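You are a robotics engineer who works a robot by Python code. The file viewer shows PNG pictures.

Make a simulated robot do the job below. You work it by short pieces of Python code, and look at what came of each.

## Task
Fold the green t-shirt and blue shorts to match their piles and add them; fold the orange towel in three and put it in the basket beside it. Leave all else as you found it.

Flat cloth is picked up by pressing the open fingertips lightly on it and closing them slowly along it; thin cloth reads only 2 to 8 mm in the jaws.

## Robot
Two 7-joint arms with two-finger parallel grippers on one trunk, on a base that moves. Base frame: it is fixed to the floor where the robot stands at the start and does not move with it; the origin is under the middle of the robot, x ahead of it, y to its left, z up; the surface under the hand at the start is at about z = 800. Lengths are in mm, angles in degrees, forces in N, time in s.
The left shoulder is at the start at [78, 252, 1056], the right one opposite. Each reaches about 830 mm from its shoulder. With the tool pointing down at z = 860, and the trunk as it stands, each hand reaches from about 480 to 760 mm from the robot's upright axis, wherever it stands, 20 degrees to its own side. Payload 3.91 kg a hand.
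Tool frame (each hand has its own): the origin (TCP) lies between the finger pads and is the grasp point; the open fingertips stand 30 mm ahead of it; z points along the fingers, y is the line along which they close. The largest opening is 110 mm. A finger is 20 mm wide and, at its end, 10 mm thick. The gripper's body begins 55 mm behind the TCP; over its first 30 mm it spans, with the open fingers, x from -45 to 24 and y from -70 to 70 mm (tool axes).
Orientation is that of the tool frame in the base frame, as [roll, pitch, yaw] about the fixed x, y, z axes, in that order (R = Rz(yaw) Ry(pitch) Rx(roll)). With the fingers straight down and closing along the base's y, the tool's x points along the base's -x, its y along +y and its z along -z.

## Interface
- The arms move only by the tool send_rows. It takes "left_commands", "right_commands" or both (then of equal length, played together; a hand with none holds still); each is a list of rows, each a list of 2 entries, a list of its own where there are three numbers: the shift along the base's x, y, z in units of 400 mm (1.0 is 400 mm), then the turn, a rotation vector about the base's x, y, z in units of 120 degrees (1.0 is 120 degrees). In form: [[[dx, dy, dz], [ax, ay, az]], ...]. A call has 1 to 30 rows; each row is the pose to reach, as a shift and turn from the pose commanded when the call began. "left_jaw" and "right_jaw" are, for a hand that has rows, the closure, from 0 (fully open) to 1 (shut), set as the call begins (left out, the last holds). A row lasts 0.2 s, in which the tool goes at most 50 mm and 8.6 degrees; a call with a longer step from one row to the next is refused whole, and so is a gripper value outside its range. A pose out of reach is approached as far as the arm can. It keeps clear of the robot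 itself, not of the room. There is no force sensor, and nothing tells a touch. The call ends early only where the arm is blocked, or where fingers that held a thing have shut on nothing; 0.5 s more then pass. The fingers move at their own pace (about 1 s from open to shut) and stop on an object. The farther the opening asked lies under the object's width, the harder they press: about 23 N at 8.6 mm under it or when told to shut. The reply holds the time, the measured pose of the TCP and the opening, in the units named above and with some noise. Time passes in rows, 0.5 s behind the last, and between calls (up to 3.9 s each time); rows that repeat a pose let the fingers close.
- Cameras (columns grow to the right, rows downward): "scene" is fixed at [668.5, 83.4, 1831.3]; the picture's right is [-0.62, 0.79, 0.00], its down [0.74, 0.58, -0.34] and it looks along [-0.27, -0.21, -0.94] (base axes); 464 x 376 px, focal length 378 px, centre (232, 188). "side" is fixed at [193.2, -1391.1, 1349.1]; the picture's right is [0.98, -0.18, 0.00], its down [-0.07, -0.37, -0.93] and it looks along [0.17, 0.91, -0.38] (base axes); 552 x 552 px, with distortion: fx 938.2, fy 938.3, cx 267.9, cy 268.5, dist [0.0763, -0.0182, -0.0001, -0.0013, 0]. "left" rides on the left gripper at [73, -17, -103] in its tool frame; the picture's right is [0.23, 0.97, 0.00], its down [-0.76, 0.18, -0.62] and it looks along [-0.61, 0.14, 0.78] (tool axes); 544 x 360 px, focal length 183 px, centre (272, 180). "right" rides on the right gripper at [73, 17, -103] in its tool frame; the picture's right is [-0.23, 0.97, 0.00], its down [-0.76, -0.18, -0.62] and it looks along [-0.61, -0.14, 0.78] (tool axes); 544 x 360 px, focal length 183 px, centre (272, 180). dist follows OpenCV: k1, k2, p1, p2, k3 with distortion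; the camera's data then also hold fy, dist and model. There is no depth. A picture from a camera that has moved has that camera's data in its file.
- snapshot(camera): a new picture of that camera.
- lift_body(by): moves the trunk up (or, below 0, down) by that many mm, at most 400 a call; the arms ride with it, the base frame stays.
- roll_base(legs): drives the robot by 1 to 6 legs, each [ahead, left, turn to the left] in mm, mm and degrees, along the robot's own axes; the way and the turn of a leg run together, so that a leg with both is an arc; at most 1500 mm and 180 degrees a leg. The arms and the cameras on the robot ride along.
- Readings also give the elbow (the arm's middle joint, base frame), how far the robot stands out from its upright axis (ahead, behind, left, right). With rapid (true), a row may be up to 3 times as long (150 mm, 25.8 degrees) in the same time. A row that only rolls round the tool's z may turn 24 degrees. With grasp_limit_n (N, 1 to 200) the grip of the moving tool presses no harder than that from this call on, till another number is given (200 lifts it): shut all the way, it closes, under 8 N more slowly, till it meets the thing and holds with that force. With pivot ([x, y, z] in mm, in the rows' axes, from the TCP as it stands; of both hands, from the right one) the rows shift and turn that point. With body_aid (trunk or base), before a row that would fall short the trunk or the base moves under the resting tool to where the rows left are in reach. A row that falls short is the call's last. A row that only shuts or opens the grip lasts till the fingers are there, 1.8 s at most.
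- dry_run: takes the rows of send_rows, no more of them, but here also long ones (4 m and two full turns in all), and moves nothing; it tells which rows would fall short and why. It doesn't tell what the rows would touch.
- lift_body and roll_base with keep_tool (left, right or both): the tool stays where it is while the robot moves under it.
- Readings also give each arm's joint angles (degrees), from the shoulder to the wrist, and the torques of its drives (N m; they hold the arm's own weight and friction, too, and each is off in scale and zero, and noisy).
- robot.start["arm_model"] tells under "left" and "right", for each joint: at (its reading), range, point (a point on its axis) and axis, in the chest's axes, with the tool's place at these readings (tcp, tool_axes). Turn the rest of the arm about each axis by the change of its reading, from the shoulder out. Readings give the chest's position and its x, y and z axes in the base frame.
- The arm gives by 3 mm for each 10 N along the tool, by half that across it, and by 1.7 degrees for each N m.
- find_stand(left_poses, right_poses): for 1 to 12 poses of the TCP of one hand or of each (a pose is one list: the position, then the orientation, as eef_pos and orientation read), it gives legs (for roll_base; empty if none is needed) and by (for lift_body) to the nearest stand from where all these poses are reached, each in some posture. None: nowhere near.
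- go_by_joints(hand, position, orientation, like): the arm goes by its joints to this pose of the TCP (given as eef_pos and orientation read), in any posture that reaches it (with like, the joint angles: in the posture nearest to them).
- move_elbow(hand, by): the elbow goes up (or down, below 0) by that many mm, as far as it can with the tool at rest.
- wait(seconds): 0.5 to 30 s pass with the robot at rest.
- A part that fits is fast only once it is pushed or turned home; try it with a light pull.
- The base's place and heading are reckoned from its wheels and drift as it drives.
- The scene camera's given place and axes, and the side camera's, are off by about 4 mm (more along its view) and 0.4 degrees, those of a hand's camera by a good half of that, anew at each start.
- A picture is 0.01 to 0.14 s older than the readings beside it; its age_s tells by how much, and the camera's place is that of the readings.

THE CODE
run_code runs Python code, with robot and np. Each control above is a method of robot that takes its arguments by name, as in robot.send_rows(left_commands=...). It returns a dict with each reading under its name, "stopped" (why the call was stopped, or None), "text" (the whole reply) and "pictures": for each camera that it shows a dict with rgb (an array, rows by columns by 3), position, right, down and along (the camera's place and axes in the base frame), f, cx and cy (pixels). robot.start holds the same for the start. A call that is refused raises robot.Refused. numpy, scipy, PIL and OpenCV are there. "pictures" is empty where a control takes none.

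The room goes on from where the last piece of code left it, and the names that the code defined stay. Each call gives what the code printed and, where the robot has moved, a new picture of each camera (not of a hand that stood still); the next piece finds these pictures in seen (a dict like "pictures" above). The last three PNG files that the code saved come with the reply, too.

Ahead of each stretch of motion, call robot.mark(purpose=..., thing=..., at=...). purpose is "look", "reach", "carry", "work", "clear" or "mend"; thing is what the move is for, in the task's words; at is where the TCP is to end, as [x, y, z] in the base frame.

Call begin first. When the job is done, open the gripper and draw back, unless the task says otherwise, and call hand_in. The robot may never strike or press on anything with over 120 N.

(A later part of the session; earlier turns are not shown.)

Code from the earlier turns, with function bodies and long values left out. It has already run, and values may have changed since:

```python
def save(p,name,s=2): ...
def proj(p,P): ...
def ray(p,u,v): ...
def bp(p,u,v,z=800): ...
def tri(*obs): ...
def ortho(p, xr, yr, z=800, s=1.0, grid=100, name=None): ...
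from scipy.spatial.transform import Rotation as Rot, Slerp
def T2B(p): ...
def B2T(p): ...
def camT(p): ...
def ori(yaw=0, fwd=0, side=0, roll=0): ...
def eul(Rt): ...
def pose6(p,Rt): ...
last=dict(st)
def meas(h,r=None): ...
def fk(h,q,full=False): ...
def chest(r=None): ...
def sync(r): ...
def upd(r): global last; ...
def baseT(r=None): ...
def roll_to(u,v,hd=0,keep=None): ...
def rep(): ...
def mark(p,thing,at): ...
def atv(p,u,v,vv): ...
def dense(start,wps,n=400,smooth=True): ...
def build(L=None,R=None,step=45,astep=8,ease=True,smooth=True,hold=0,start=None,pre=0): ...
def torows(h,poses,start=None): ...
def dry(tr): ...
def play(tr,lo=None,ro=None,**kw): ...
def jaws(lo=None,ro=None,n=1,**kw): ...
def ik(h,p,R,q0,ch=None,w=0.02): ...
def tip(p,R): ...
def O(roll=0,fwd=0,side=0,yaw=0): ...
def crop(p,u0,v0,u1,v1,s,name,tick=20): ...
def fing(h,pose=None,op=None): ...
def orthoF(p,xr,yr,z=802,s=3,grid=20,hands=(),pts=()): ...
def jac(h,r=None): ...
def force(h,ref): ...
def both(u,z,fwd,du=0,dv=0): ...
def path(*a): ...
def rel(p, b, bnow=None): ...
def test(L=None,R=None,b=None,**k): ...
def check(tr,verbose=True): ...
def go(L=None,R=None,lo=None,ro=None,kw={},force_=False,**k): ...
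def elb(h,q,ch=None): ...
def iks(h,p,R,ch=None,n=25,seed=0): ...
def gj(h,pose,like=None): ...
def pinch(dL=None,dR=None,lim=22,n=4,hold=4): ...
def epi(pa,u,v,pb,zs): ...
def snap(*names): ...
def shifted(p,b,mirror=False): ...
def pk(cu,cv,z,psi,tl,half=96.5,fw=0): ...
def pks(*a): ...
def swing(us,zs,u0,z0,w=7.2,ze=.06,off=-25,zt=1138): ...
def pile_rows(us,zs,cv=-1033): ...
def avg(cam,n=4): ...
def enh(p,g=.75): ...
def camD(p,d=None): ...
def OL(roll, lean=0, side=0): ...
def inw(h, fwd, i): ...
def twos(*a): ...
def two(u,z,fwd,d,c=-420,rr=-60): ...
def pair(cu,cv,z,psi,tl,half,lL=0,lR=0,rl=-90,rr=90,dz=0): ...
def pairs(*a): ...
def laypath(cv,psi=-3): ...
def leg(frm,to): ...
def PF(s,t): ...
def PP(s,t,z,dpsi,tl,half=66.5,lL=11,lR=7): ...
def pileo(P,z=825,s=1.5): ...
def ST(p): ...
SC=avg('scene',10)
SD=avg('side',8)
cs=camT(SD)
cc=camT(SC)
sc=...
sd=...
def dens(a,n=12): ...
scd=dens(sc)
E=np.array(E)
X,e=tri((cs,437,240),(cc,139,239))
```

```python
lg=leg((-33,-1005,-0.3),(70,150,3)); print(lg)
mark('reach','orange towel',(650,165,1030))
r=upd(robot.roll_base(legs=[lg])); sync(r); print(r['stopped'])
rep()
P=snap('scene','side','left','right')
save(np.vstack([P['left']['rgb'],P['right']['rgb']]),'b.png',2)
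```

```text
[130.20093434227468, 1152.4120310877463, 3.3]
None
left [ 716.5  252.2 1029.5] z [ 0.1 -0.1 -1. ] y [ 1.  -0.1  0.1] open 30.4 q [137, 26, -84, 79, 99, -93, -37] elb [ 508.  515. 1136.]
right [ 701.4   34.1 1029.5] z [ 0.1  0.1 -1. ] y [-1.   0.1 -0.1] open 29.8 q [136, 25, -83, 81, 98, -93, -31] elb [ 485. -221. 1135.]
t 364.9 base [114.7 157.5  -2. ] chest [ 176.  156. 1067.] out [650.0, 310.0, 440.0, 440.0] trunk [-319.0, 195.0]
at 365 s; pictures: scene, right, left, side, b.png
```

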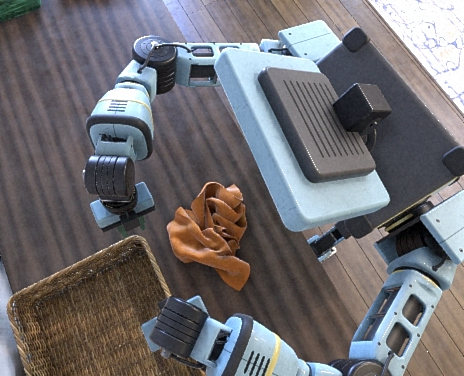

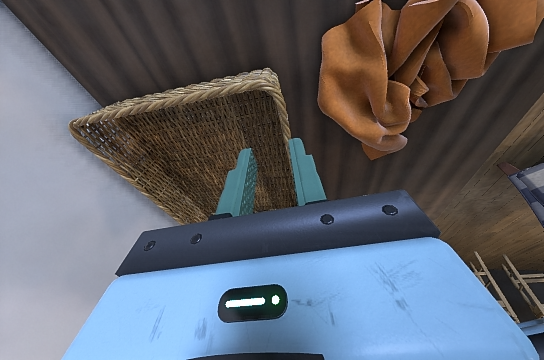

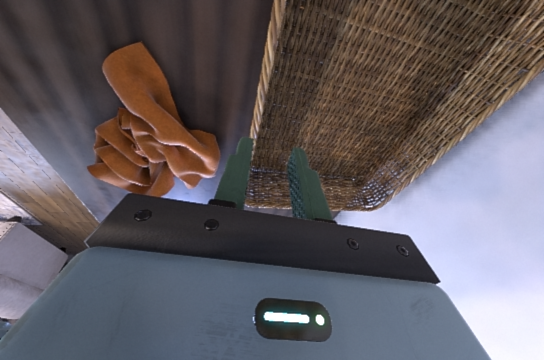

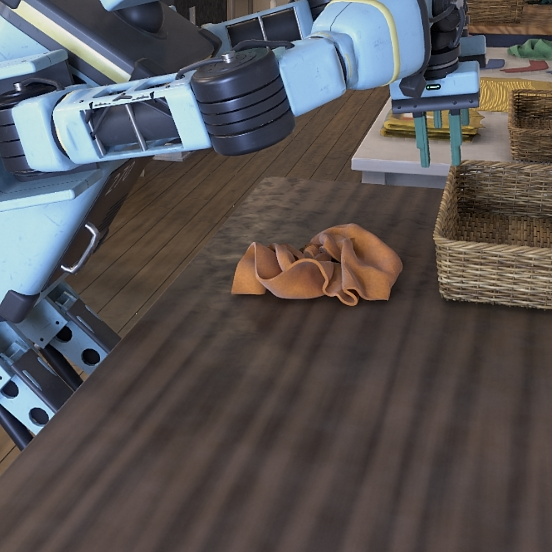

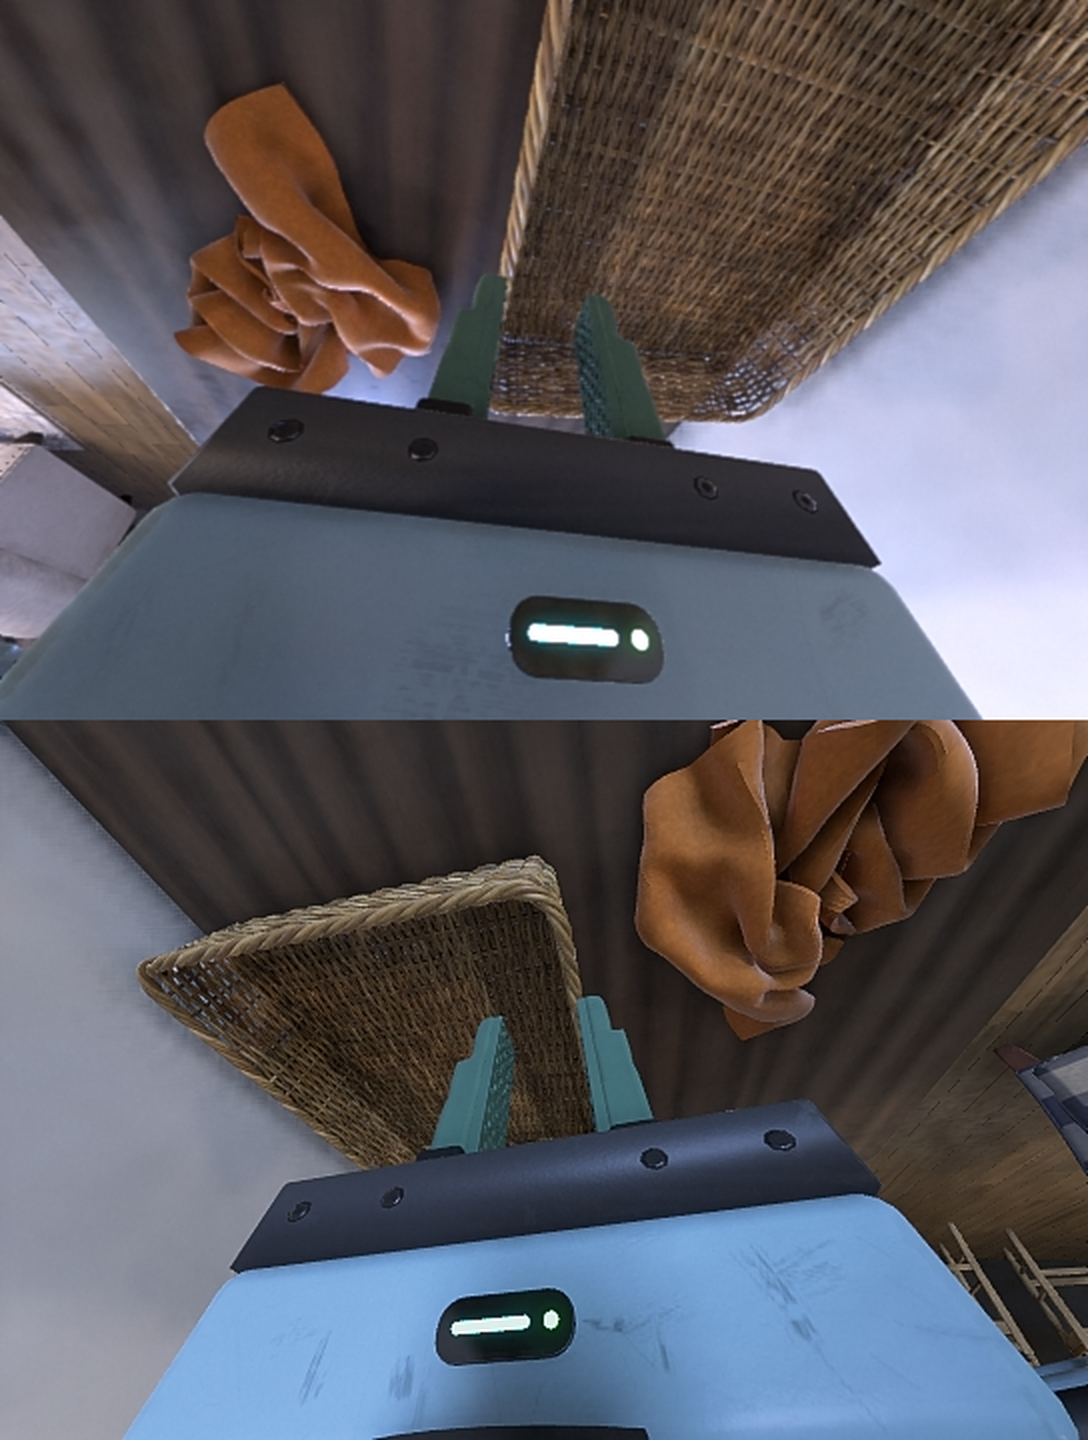

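```python
PL=avg('left',4); PR=avg('right',4); cl=camT(PL); cr=camT(PR)
crop(enh(PL,0.8),80,30,240,205,6,'a.png',tick=10); crop(enh(PR,0.8),305,0,544,170,5,'b.png',tick=10)
a=orthoF(PL,(340,760),(-60,400),z=803,s=1.8,grid=50); b=orthoF(PR,(340,760),(-60,400),z=803,s=1.8,grid=50); c=orthoF(SC,(340,760),(-60,400),z=803,s=1.8,grid=50)
save(np.vstack([np.hstack([a,b]),np.hstack([c,c*0])]),'c.png',1)
```

```text
at 365 s; pictures: a.png, b.png, c.png
```

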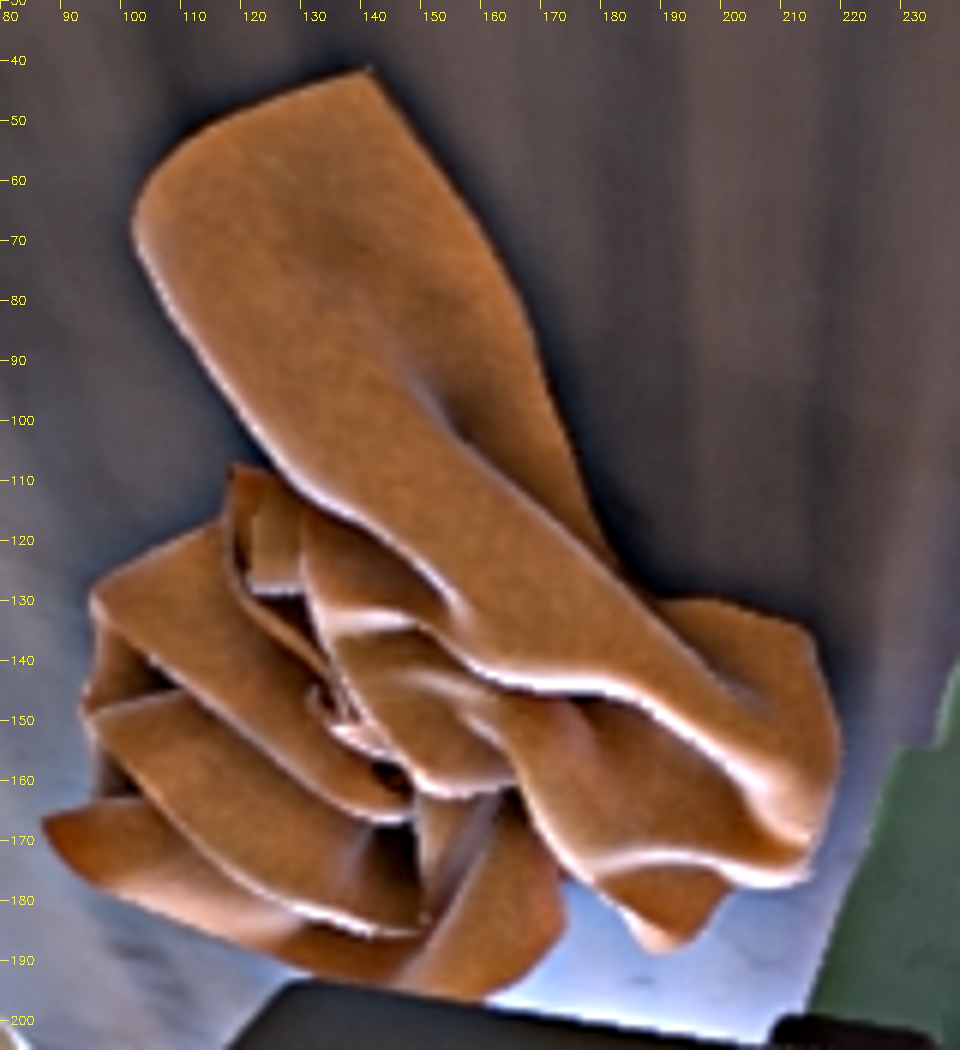

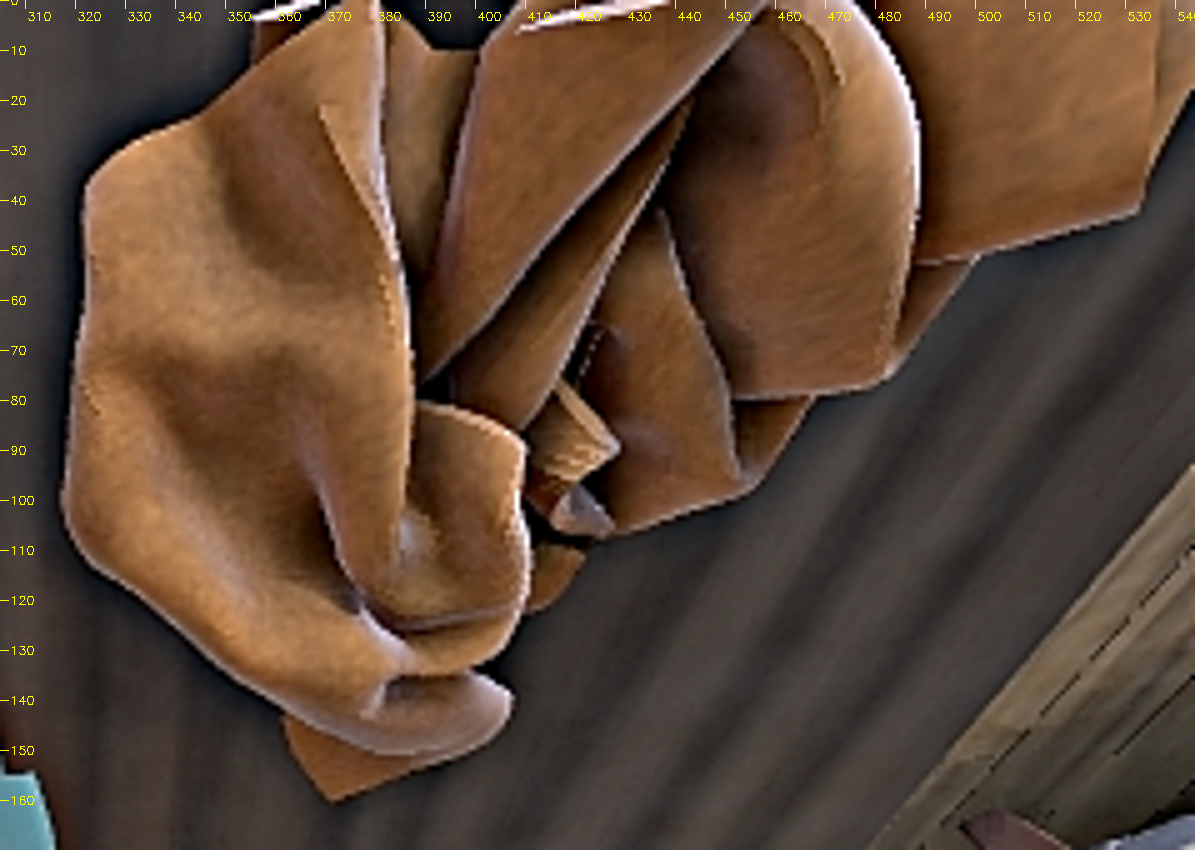

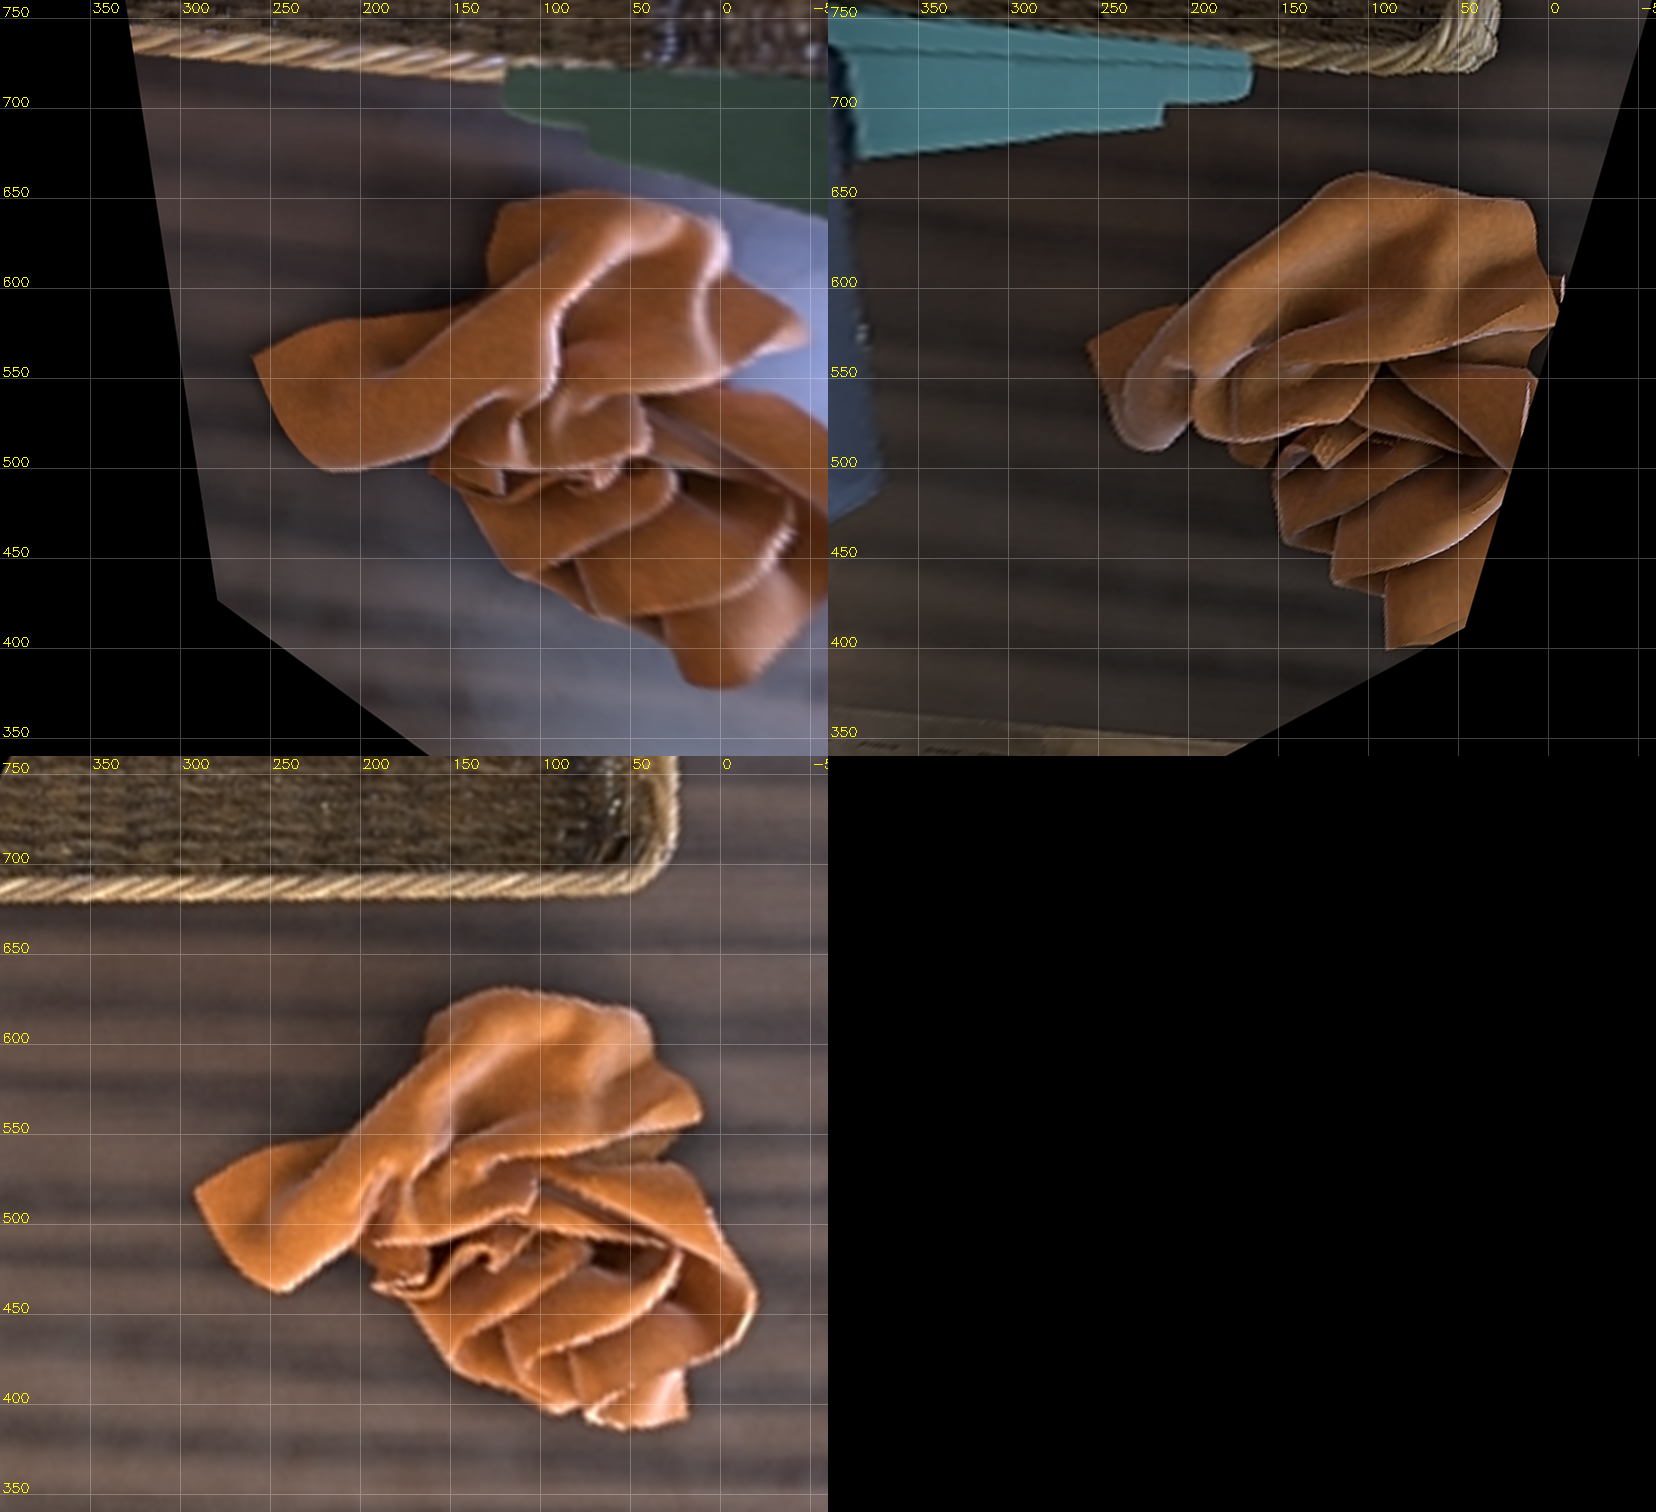

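```python
cs=camT(SD); cc=camT(SC)
Ct=bp(cc,239,291,803); Cl=bp(cl,141.5,42,803); Cr=bp(cr,371.5,160,803); print('C true',Ct,'told',Cl,Cr,tri((cl,141.5,42),(cr,371.5,160)))
Bt=bp(cs,388,300,801); Br=bp(cr,322,37,803); print('B true',Bt,'told',Br)
print('table edge left cam',bp(cl,0,108,800),bp(cl,97,220,800),'right cam',bp(cr,543,92,800),bp(cr,450,200,800))
print('rim: left cam',[bp(cl,*p,892).round() for p in [(273,0),(261,75),(250,135)]],' right cam',[bp(cr,*p,892).round() for p in [(290,135),(283,100),(272,86),(240,84),(160,95),(72,122)]])
def fitT(true,told,ang=None):
    a=np.array(true)[:,:2];b=np.array(told)[:,:2];ca,cb=a.mean(0),b.mean(0)
    if ang is None:
        H=(a-ca).T@(b-cb); ang=np.degrees(np.arctan2(H[0,1]-H[1,0],H[0,0]+H[1,1]))
    Rm=Rot.from_euler('z',ang,degrees=True).as_matrix(); t=np.r_[cb,0]-Rm@np.r_[ca,0]; return Rm,t,ang
def camX(p,T):
    q=camT(p); q['position']=T[0]@q['position']+T[1]
    for k in ('right','down','along'): q[k]=T[0]@q[k]
    return q
# right fingertips seen by the fixed cameras
p,R_=meas('right'); tR=p+30*R_[:,2]
crop(P['side'],380,60,490,180,6,'a.png',tick=10); crop(P['scene'],80,180,170,250,8,'b.png',tick=10); print(tR)
```

```text
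C true [518.9 291.3 803. ] told [562.  259.7 803. ] [568.8 255.5 803. ] (array([564.6, 259.1, 800.7]), [3.348663126548201, 3.348663126548307])
B true [622.3  40.4 801. ] told [648.4  12.9 803. ]
table edge left cam [322.5 140.4 800. ] [ 293.8 -205.   800. ] right cam [345.2 167.6 800. ] [373.5 436.5 800. ]
rim: left cam [array([719., 330., 892.]), array([715., 268., 892.]), array([709., 188., 892.])]  right cam [array([708.,  97., 892.]), array([705.,  45., 892.]), array([714.,  26., 892.]), array([750.,  14., 892.]), array([860.,  -1., 892.]), array([1036.,   -3.,  892.])]
[ 705.8   38.  1000.1]
at 365 s; pictures: a.png, b.png
```

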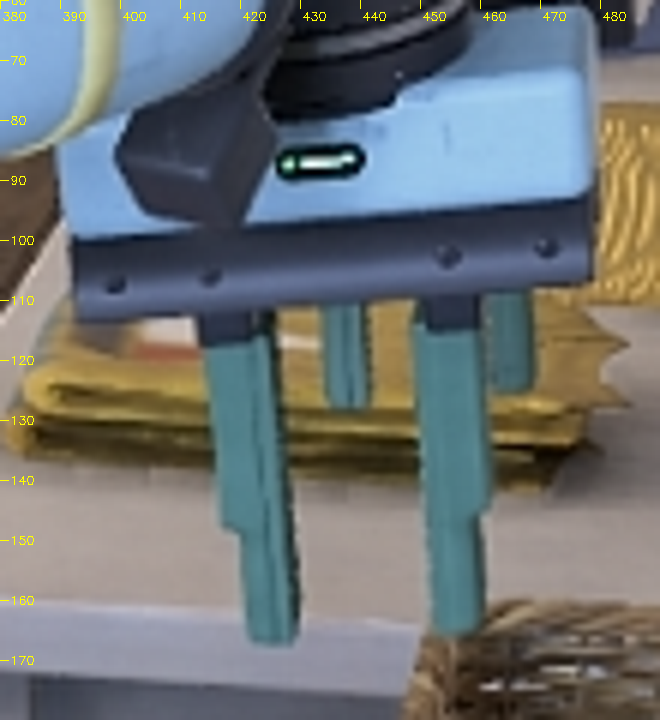

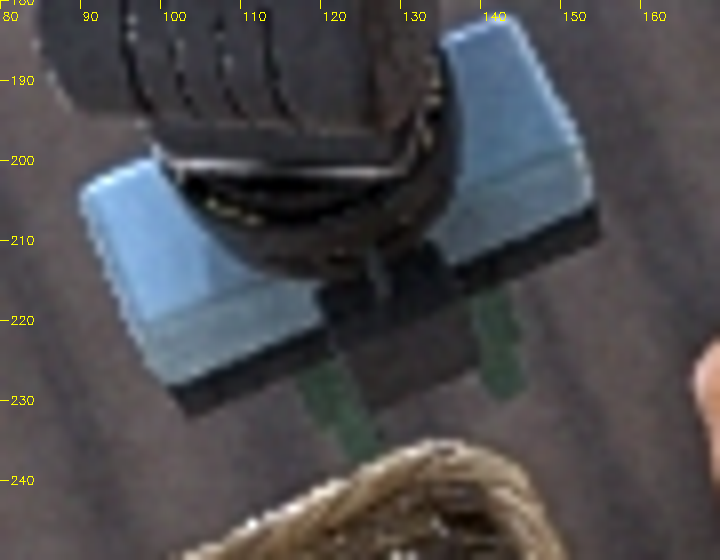

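```python
TT=fitT([(519,291.3,0),(622.3,40.4,0)],[(565,258,0),(649,3,0)],ang=-4.3); print(TT[1])
rim=np.array([(713,330),(709,268),(703,188),(699,97),(698,50),(702,30),(712,16),(730,8),(760,5),(860,-5)],float); rim=dens(rim,10)
def clearance(pose):
    p,R_=pose; best=1e9
    for z in (870,880,890,898):
        q=(np.c_[rim,np.full(len(rim),z)]-p)@R_
        d=np.maximum(np.abs(q-[-10.5,0,-105])-[34.5,70,50],0); best=min(best,np.linalg.norm(d,axis=1).min())
    return best
for roll in (35,45,55,65):
    a=np.radians(90+roll); c=np.array([649,5,800])+np.array([-17,17,0])
    print(roll,[ (l,round(clearance(tip(c,OL(roll,l,0))),1)) for l in (0,5,10,15)], OL(roll,10,0)[:,2].round(2))
```

```text
[25.5  7.9  0. ]
35 [(0, np.float64(16.9)), (5, np.float64(24.5)), (10, np.float64(32.4)), (15, np.float64(40.6))] [ 0.1  0.1 -1. ]
45 [(0, np.float64(7.3)), (5, np.float64(15.0)), (10, np.float64(22.8)), (15, np.float64(31.1))] [ 0.1  0.1 -1. ]
55 [(0, np.float64(0.0)), (5, np.float64(3.7)), (10, np.float64(11.5)), (15, np.float64(19.9))] [ 0.1  0.1 -1. ]
65 [(0, np.float64(0.0)), (5, np.float64(0.0)), (10, np.float64(2.1)), (15, np.float64(9.3))] [ 0.1  0.2 -1. ]
at 365 s; pictures: none, as the robot has not moved
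```

```python
RLg=OL(-60,0,0); RRg=OL(45,6,0)
def dirv(a): return np.array([np.cos(np.radians(a)),np.sin(np.radians(a)),0])
gL=np.array([565,258,800.])+19*dirv(-68)+15*dirv(205); gR=np.array([649,5,800.])+21*dirv(135)
print(gL,gR)
Lw=[tip(gL+[30,5,130],OL(-70,2,0)),tip(gL+[0,0,70],RLg)]; Rw=[tip(gR+[8,-2,140],OL(58,6,0)),tip(gR+[-4,-4,75],RRg)]
mark('reach','orange towel',gL+[0,0,30])
go(Lw,Rw,lo=42,ro=42,step=35)
PL=avg('left',3); PR=avg('right',3); cl=camT(PL); cr=camT(PR)
save(np.vstack([PL['rgb'],PR['rgb']]),'b.png',2)
a=orthoF(PL,(480,660),(160,320),z=803,s=4,grid=20,hands=[('left',tip(gL,RLg),42)]); b=orthoF(PR,(560,740),(-60,100),z=803,s=4,grid=20,hands=[('right',tip(gR,RRg),42)])
save(np.hstack([a,b]),'a.png',1)
```

```text
[558.5 234.  800. ] [634.2  19.8 800. ]
left at [557.9 234.1 900.2] err [-0.6  0.   0.2] ang 0.1 open 42.5
right at [628.4  14.2 905. ] err [0.4 0.5 0.2] ang 0.2 open 41.7
at 367 s; pictures: scene, right, left, side, b.png, a.png
```

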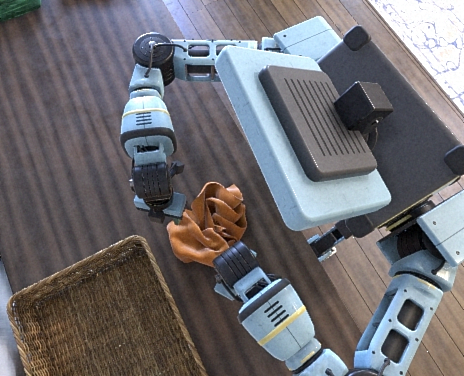

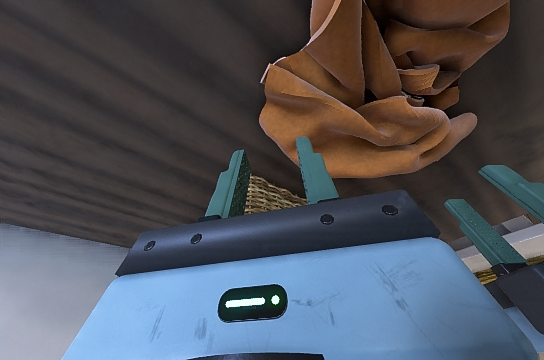

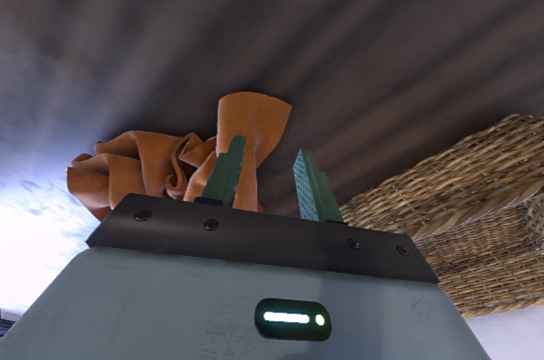

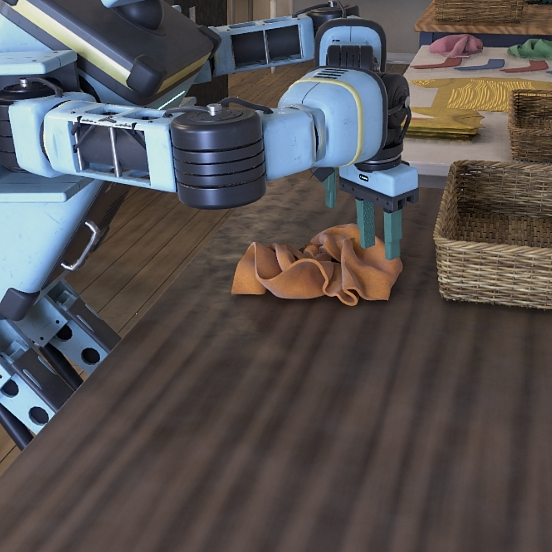

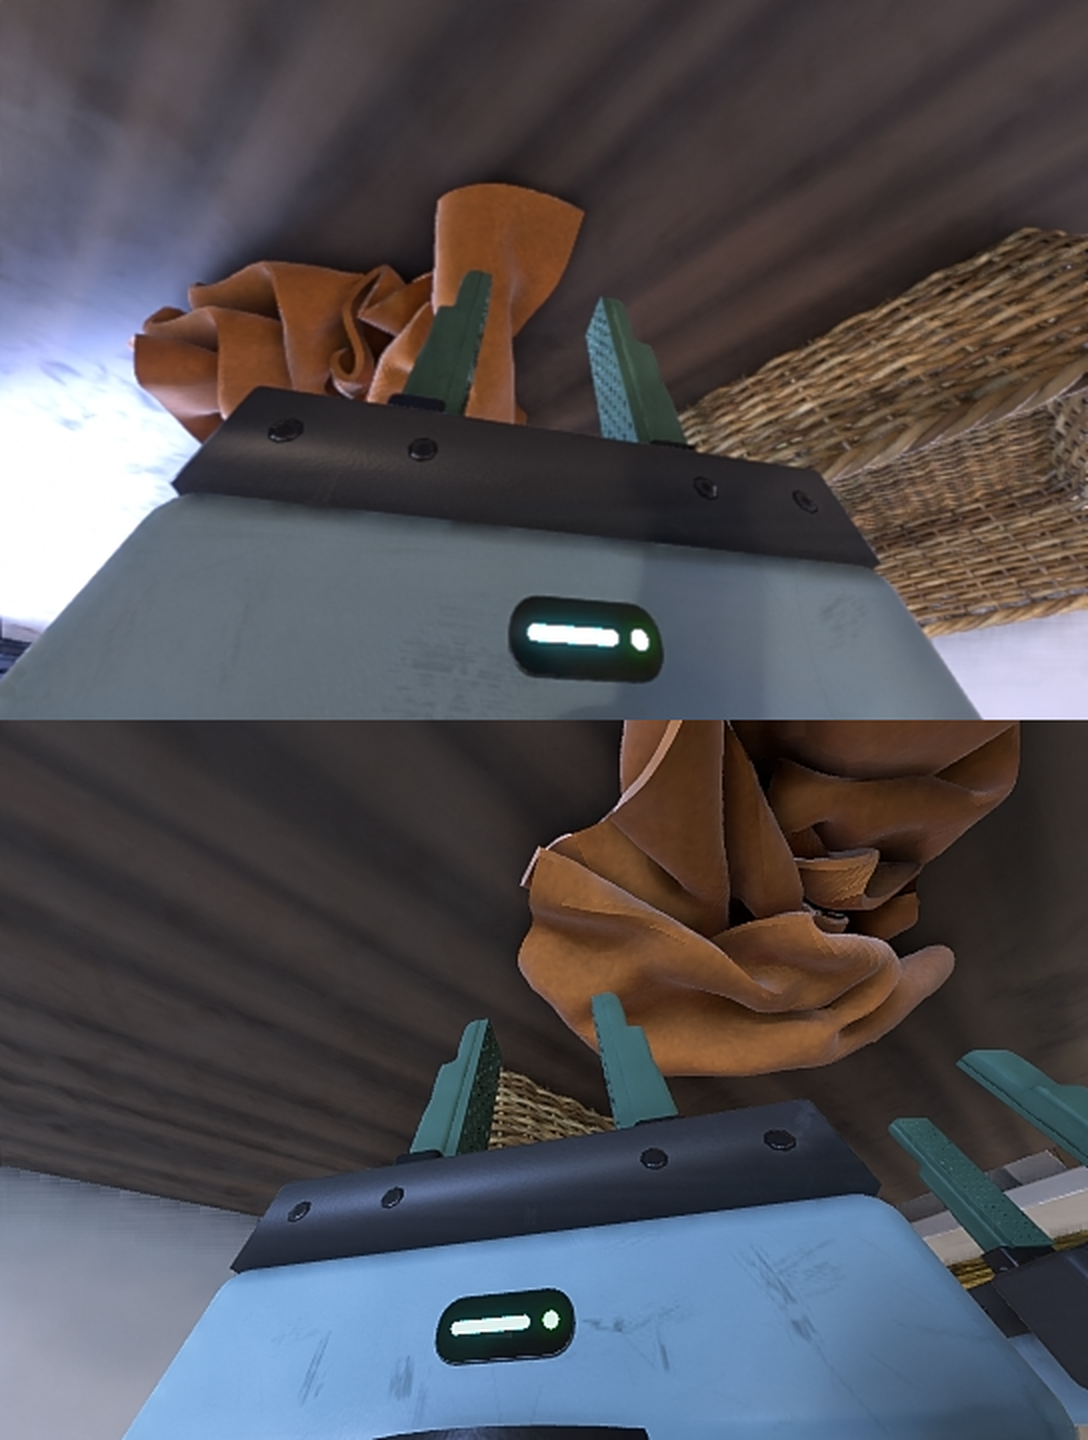

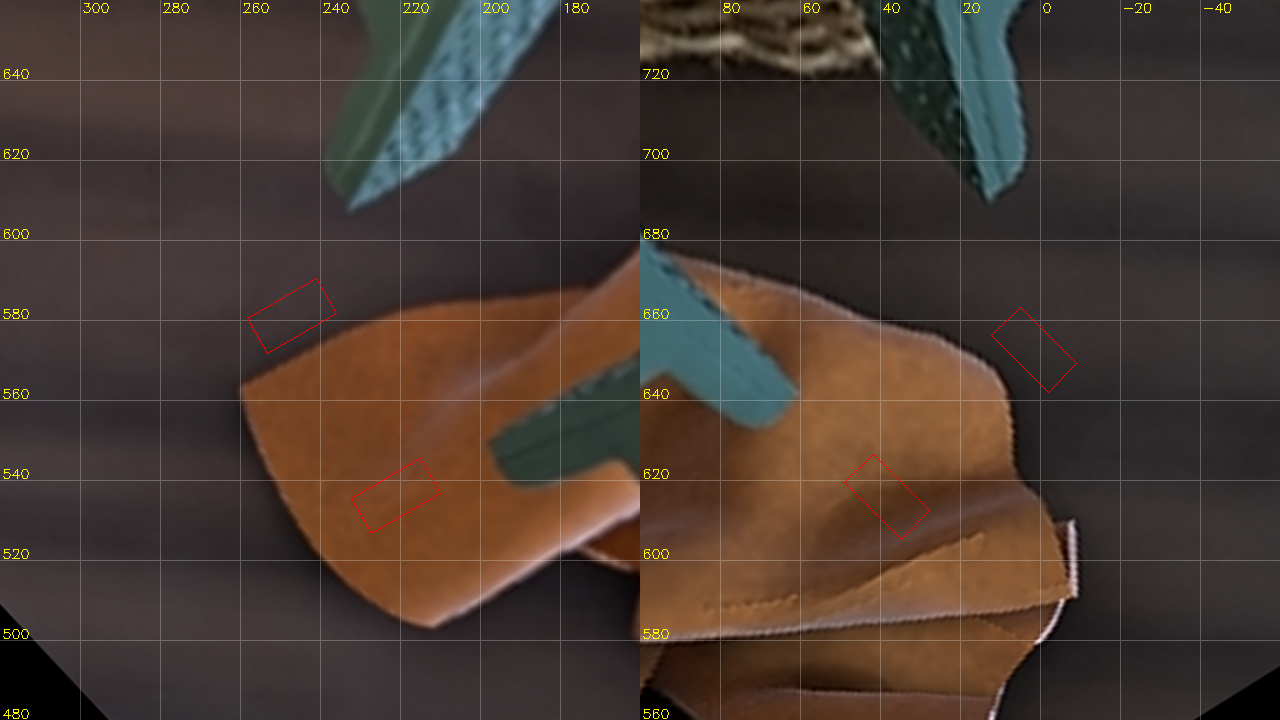

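```python
SD2=avg('side',10)
crop(enh(SD2,0.9),330,245,410,312,12,'a.png',tick=5); crop(enh(PR,0.8),245,45,335,180,8,'b.png',tick=10)
cs2=camX(SD2,TT); print(cr['position'], proj(cs2,meas('right')[0]+30*meas('right')[1][:,2]))
for a,b in [((388,300),(260,120)),((388,300),(262,128)),((363,298),(265,102)),((390,285),(268,138)),((402,268),(300,167))]:
    print(a,b,tri((cs2,*a),(cr,*b)))
```

```text
[557.1 -32.4 999.7] [377.9 246.8]
(388, 300) (260, 120) (array([648.1,  12.5, 795.6]), [0.7939335320818717, 0.7939335320818561])
(388, 300) (262, 128) (array([651.4,  18.3, 795.4]), [3.352714772636577, 3.352714772636491])
(363, 298) (265, 102) (array([618.3,   3.9, 802.6]), [5.223080838425107, 5.223080838425208])
(390, 285) (268, 138) (array([651.4,  26.1, 814.8]), [1.601759078297179, 1.6017590782973636])
(402, 268) (300, 167) (array([665.1,  82.4, 819.2]), [0.7957504143123368, 0.7957504143123607])
at 367 s; pictures: a.png, b.png
```

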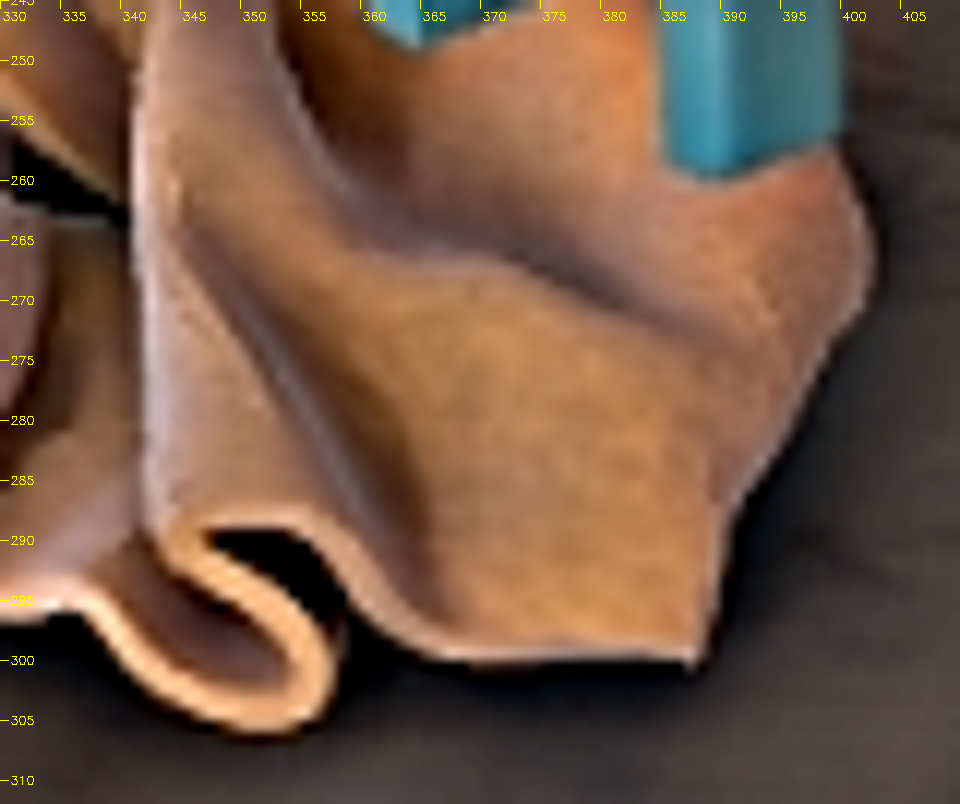

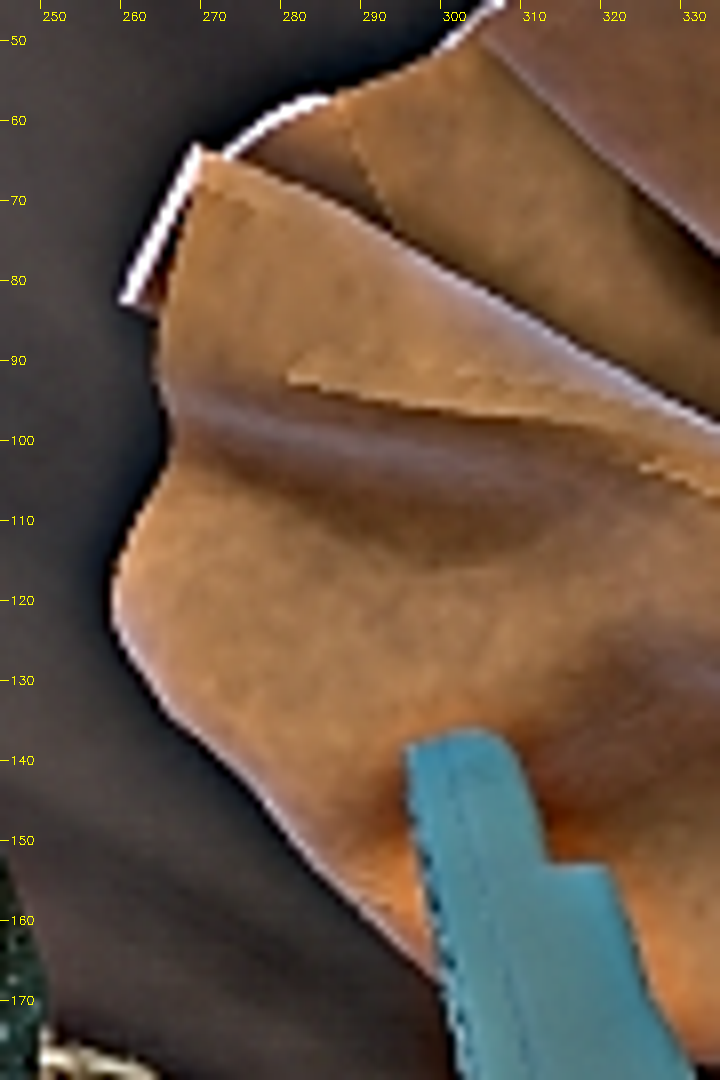

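```python
RLg=OL(-60,0,2); RRg=OL(45,6,-2)
gL=np.array([557.5,235.5,801.5]); gR=np.array([635.5,22,801.5])
print(clearance(tip(gR,RRg)))
ref={h:np.array(last[h+'_joint torques']) if h+'_joint torques' in last else None for h in('left','right')}
go([tip(gL+[0,0,25],RLg),tip(gL,RLg)],[tip(gR+[0,0,25],RRg),tip(gR,RRg)],ro=38,step=16,hold=1)
P=snap('left','right','side')
save(np.vstack([P['left']['rgb'],P['right']['rgb']]),'b.png',2); crop(P['side'],300,200,440,320,7,'a.png')
```

```text
13.83030534916765
left at [558.4 235.7 833.7] err [-0.  -0.3  2.2] ang 0.4 open 41.7
right at [634.   19.6 834. ] err [-0.   0.6  2.7] ang 0.1 open 37.7
at 369 s; pictures: scene, right, left, side, b.png, a.png
```

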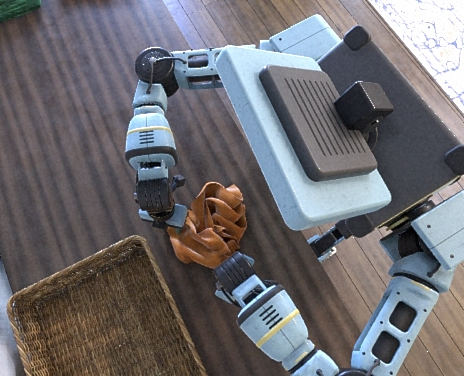

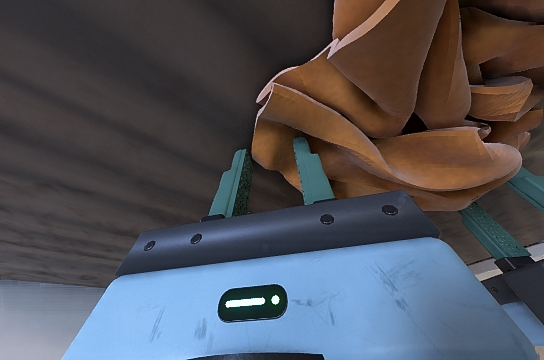

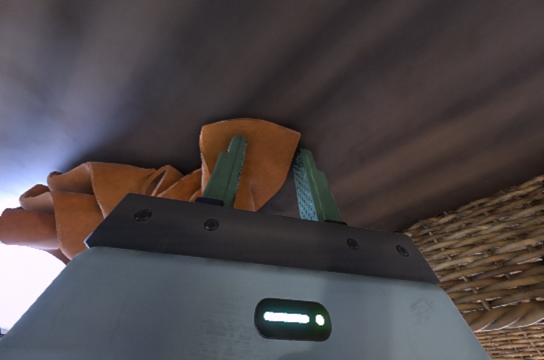

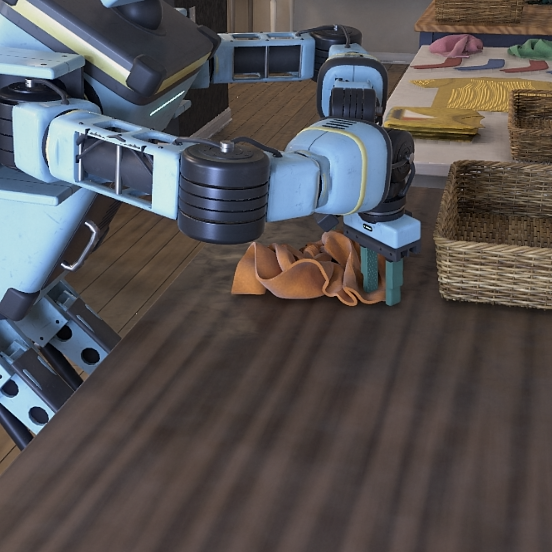

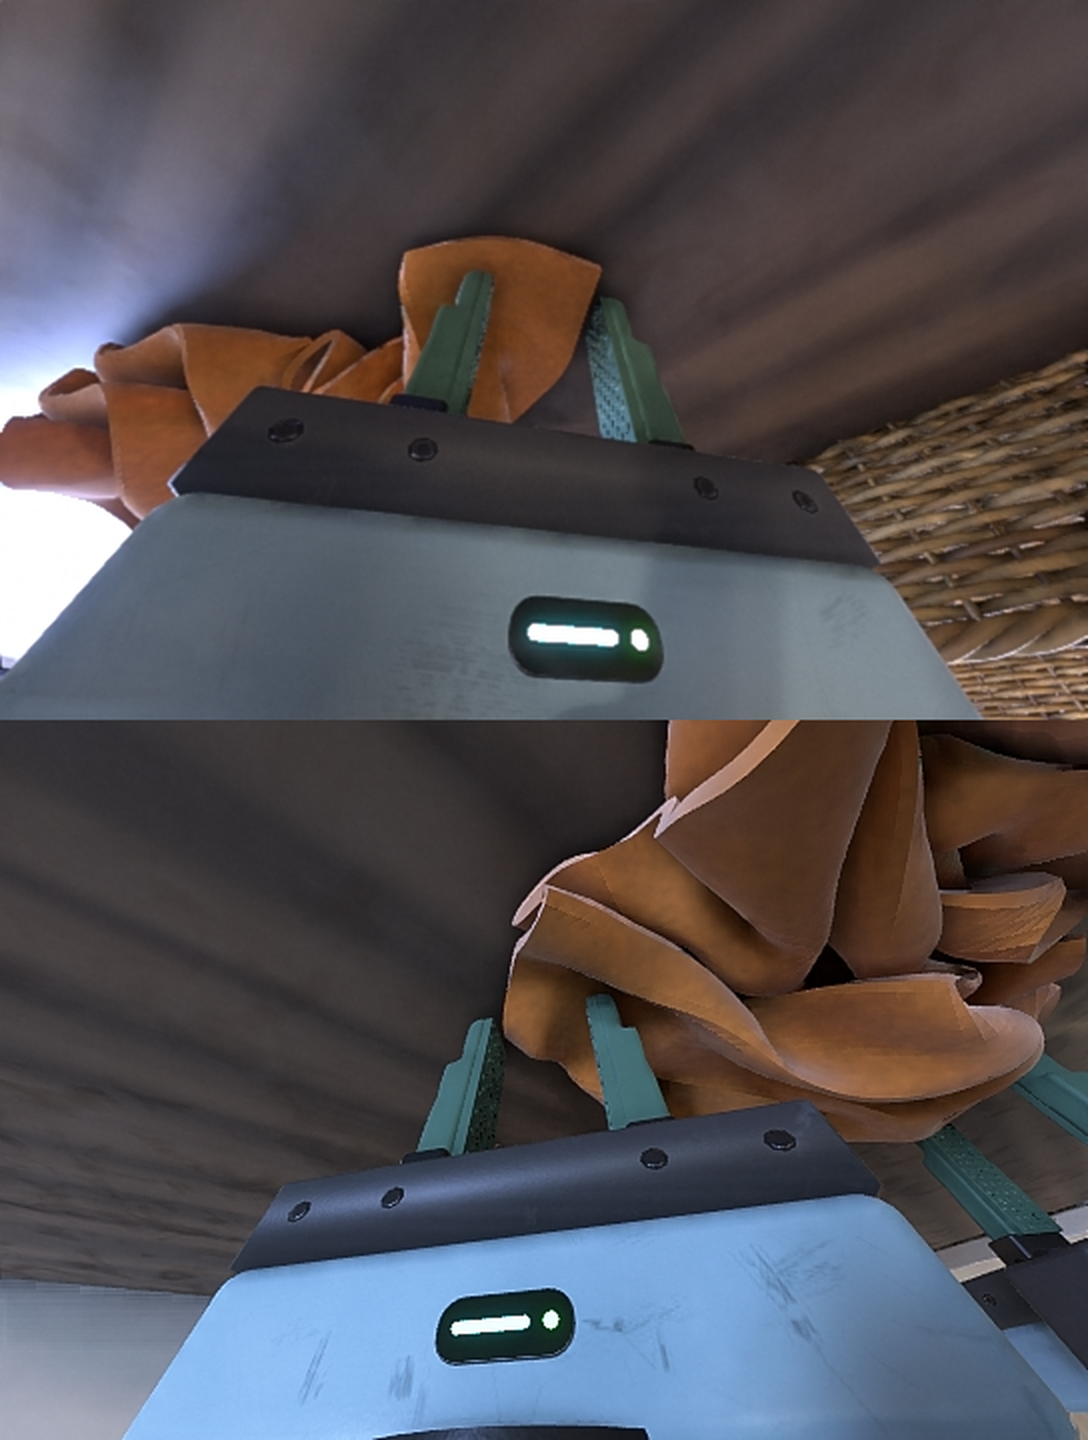

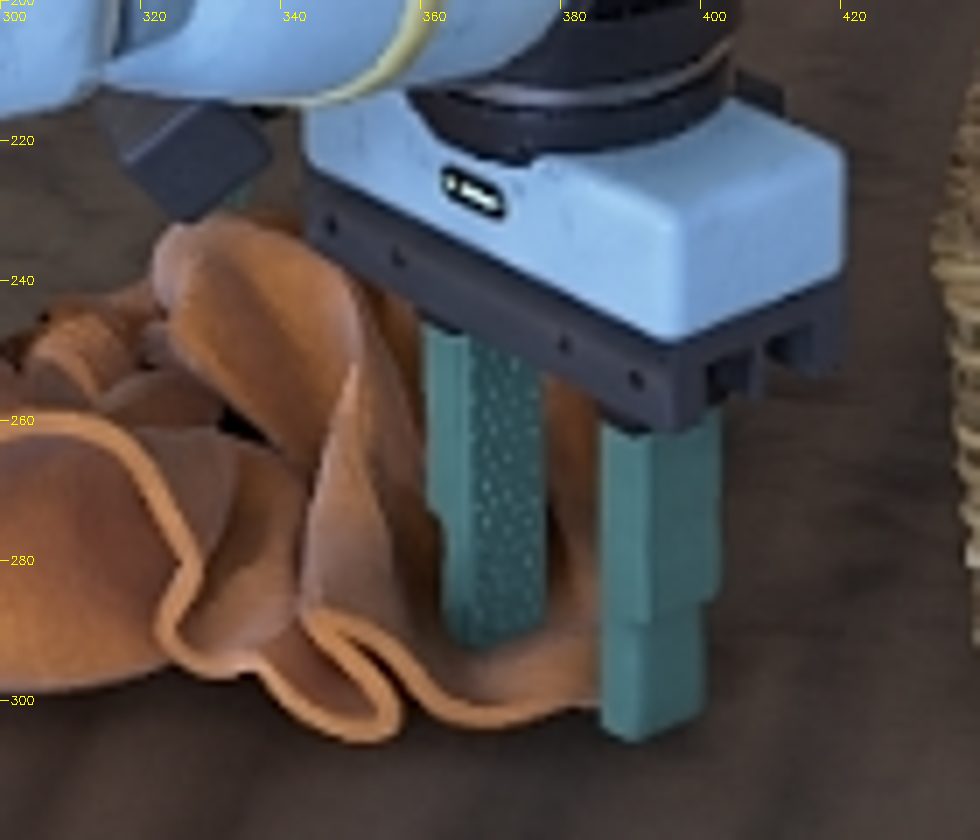

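```python
pinch(dL=12*dirv(210),dR=11*dirv(135),lim=22,n=4,hold=4)
P=snap('left','right','side')
save(np.vstack([P['left']['rgb'],P['right']['rgb']]),'b.png',2); crop(P['side'],300,200,440,320,7,'a.png')
```

```text
left at [548.  230.8 833.9] err [-0.   0.8  2.4] ang 0.3 open 6.6
right at [626.6  26.9 834.1] err [0.3 0.1 2.8] ang 0.4 open 6.1
at 371 s; pictures: scene, right, left, side, b.png, a.png
```

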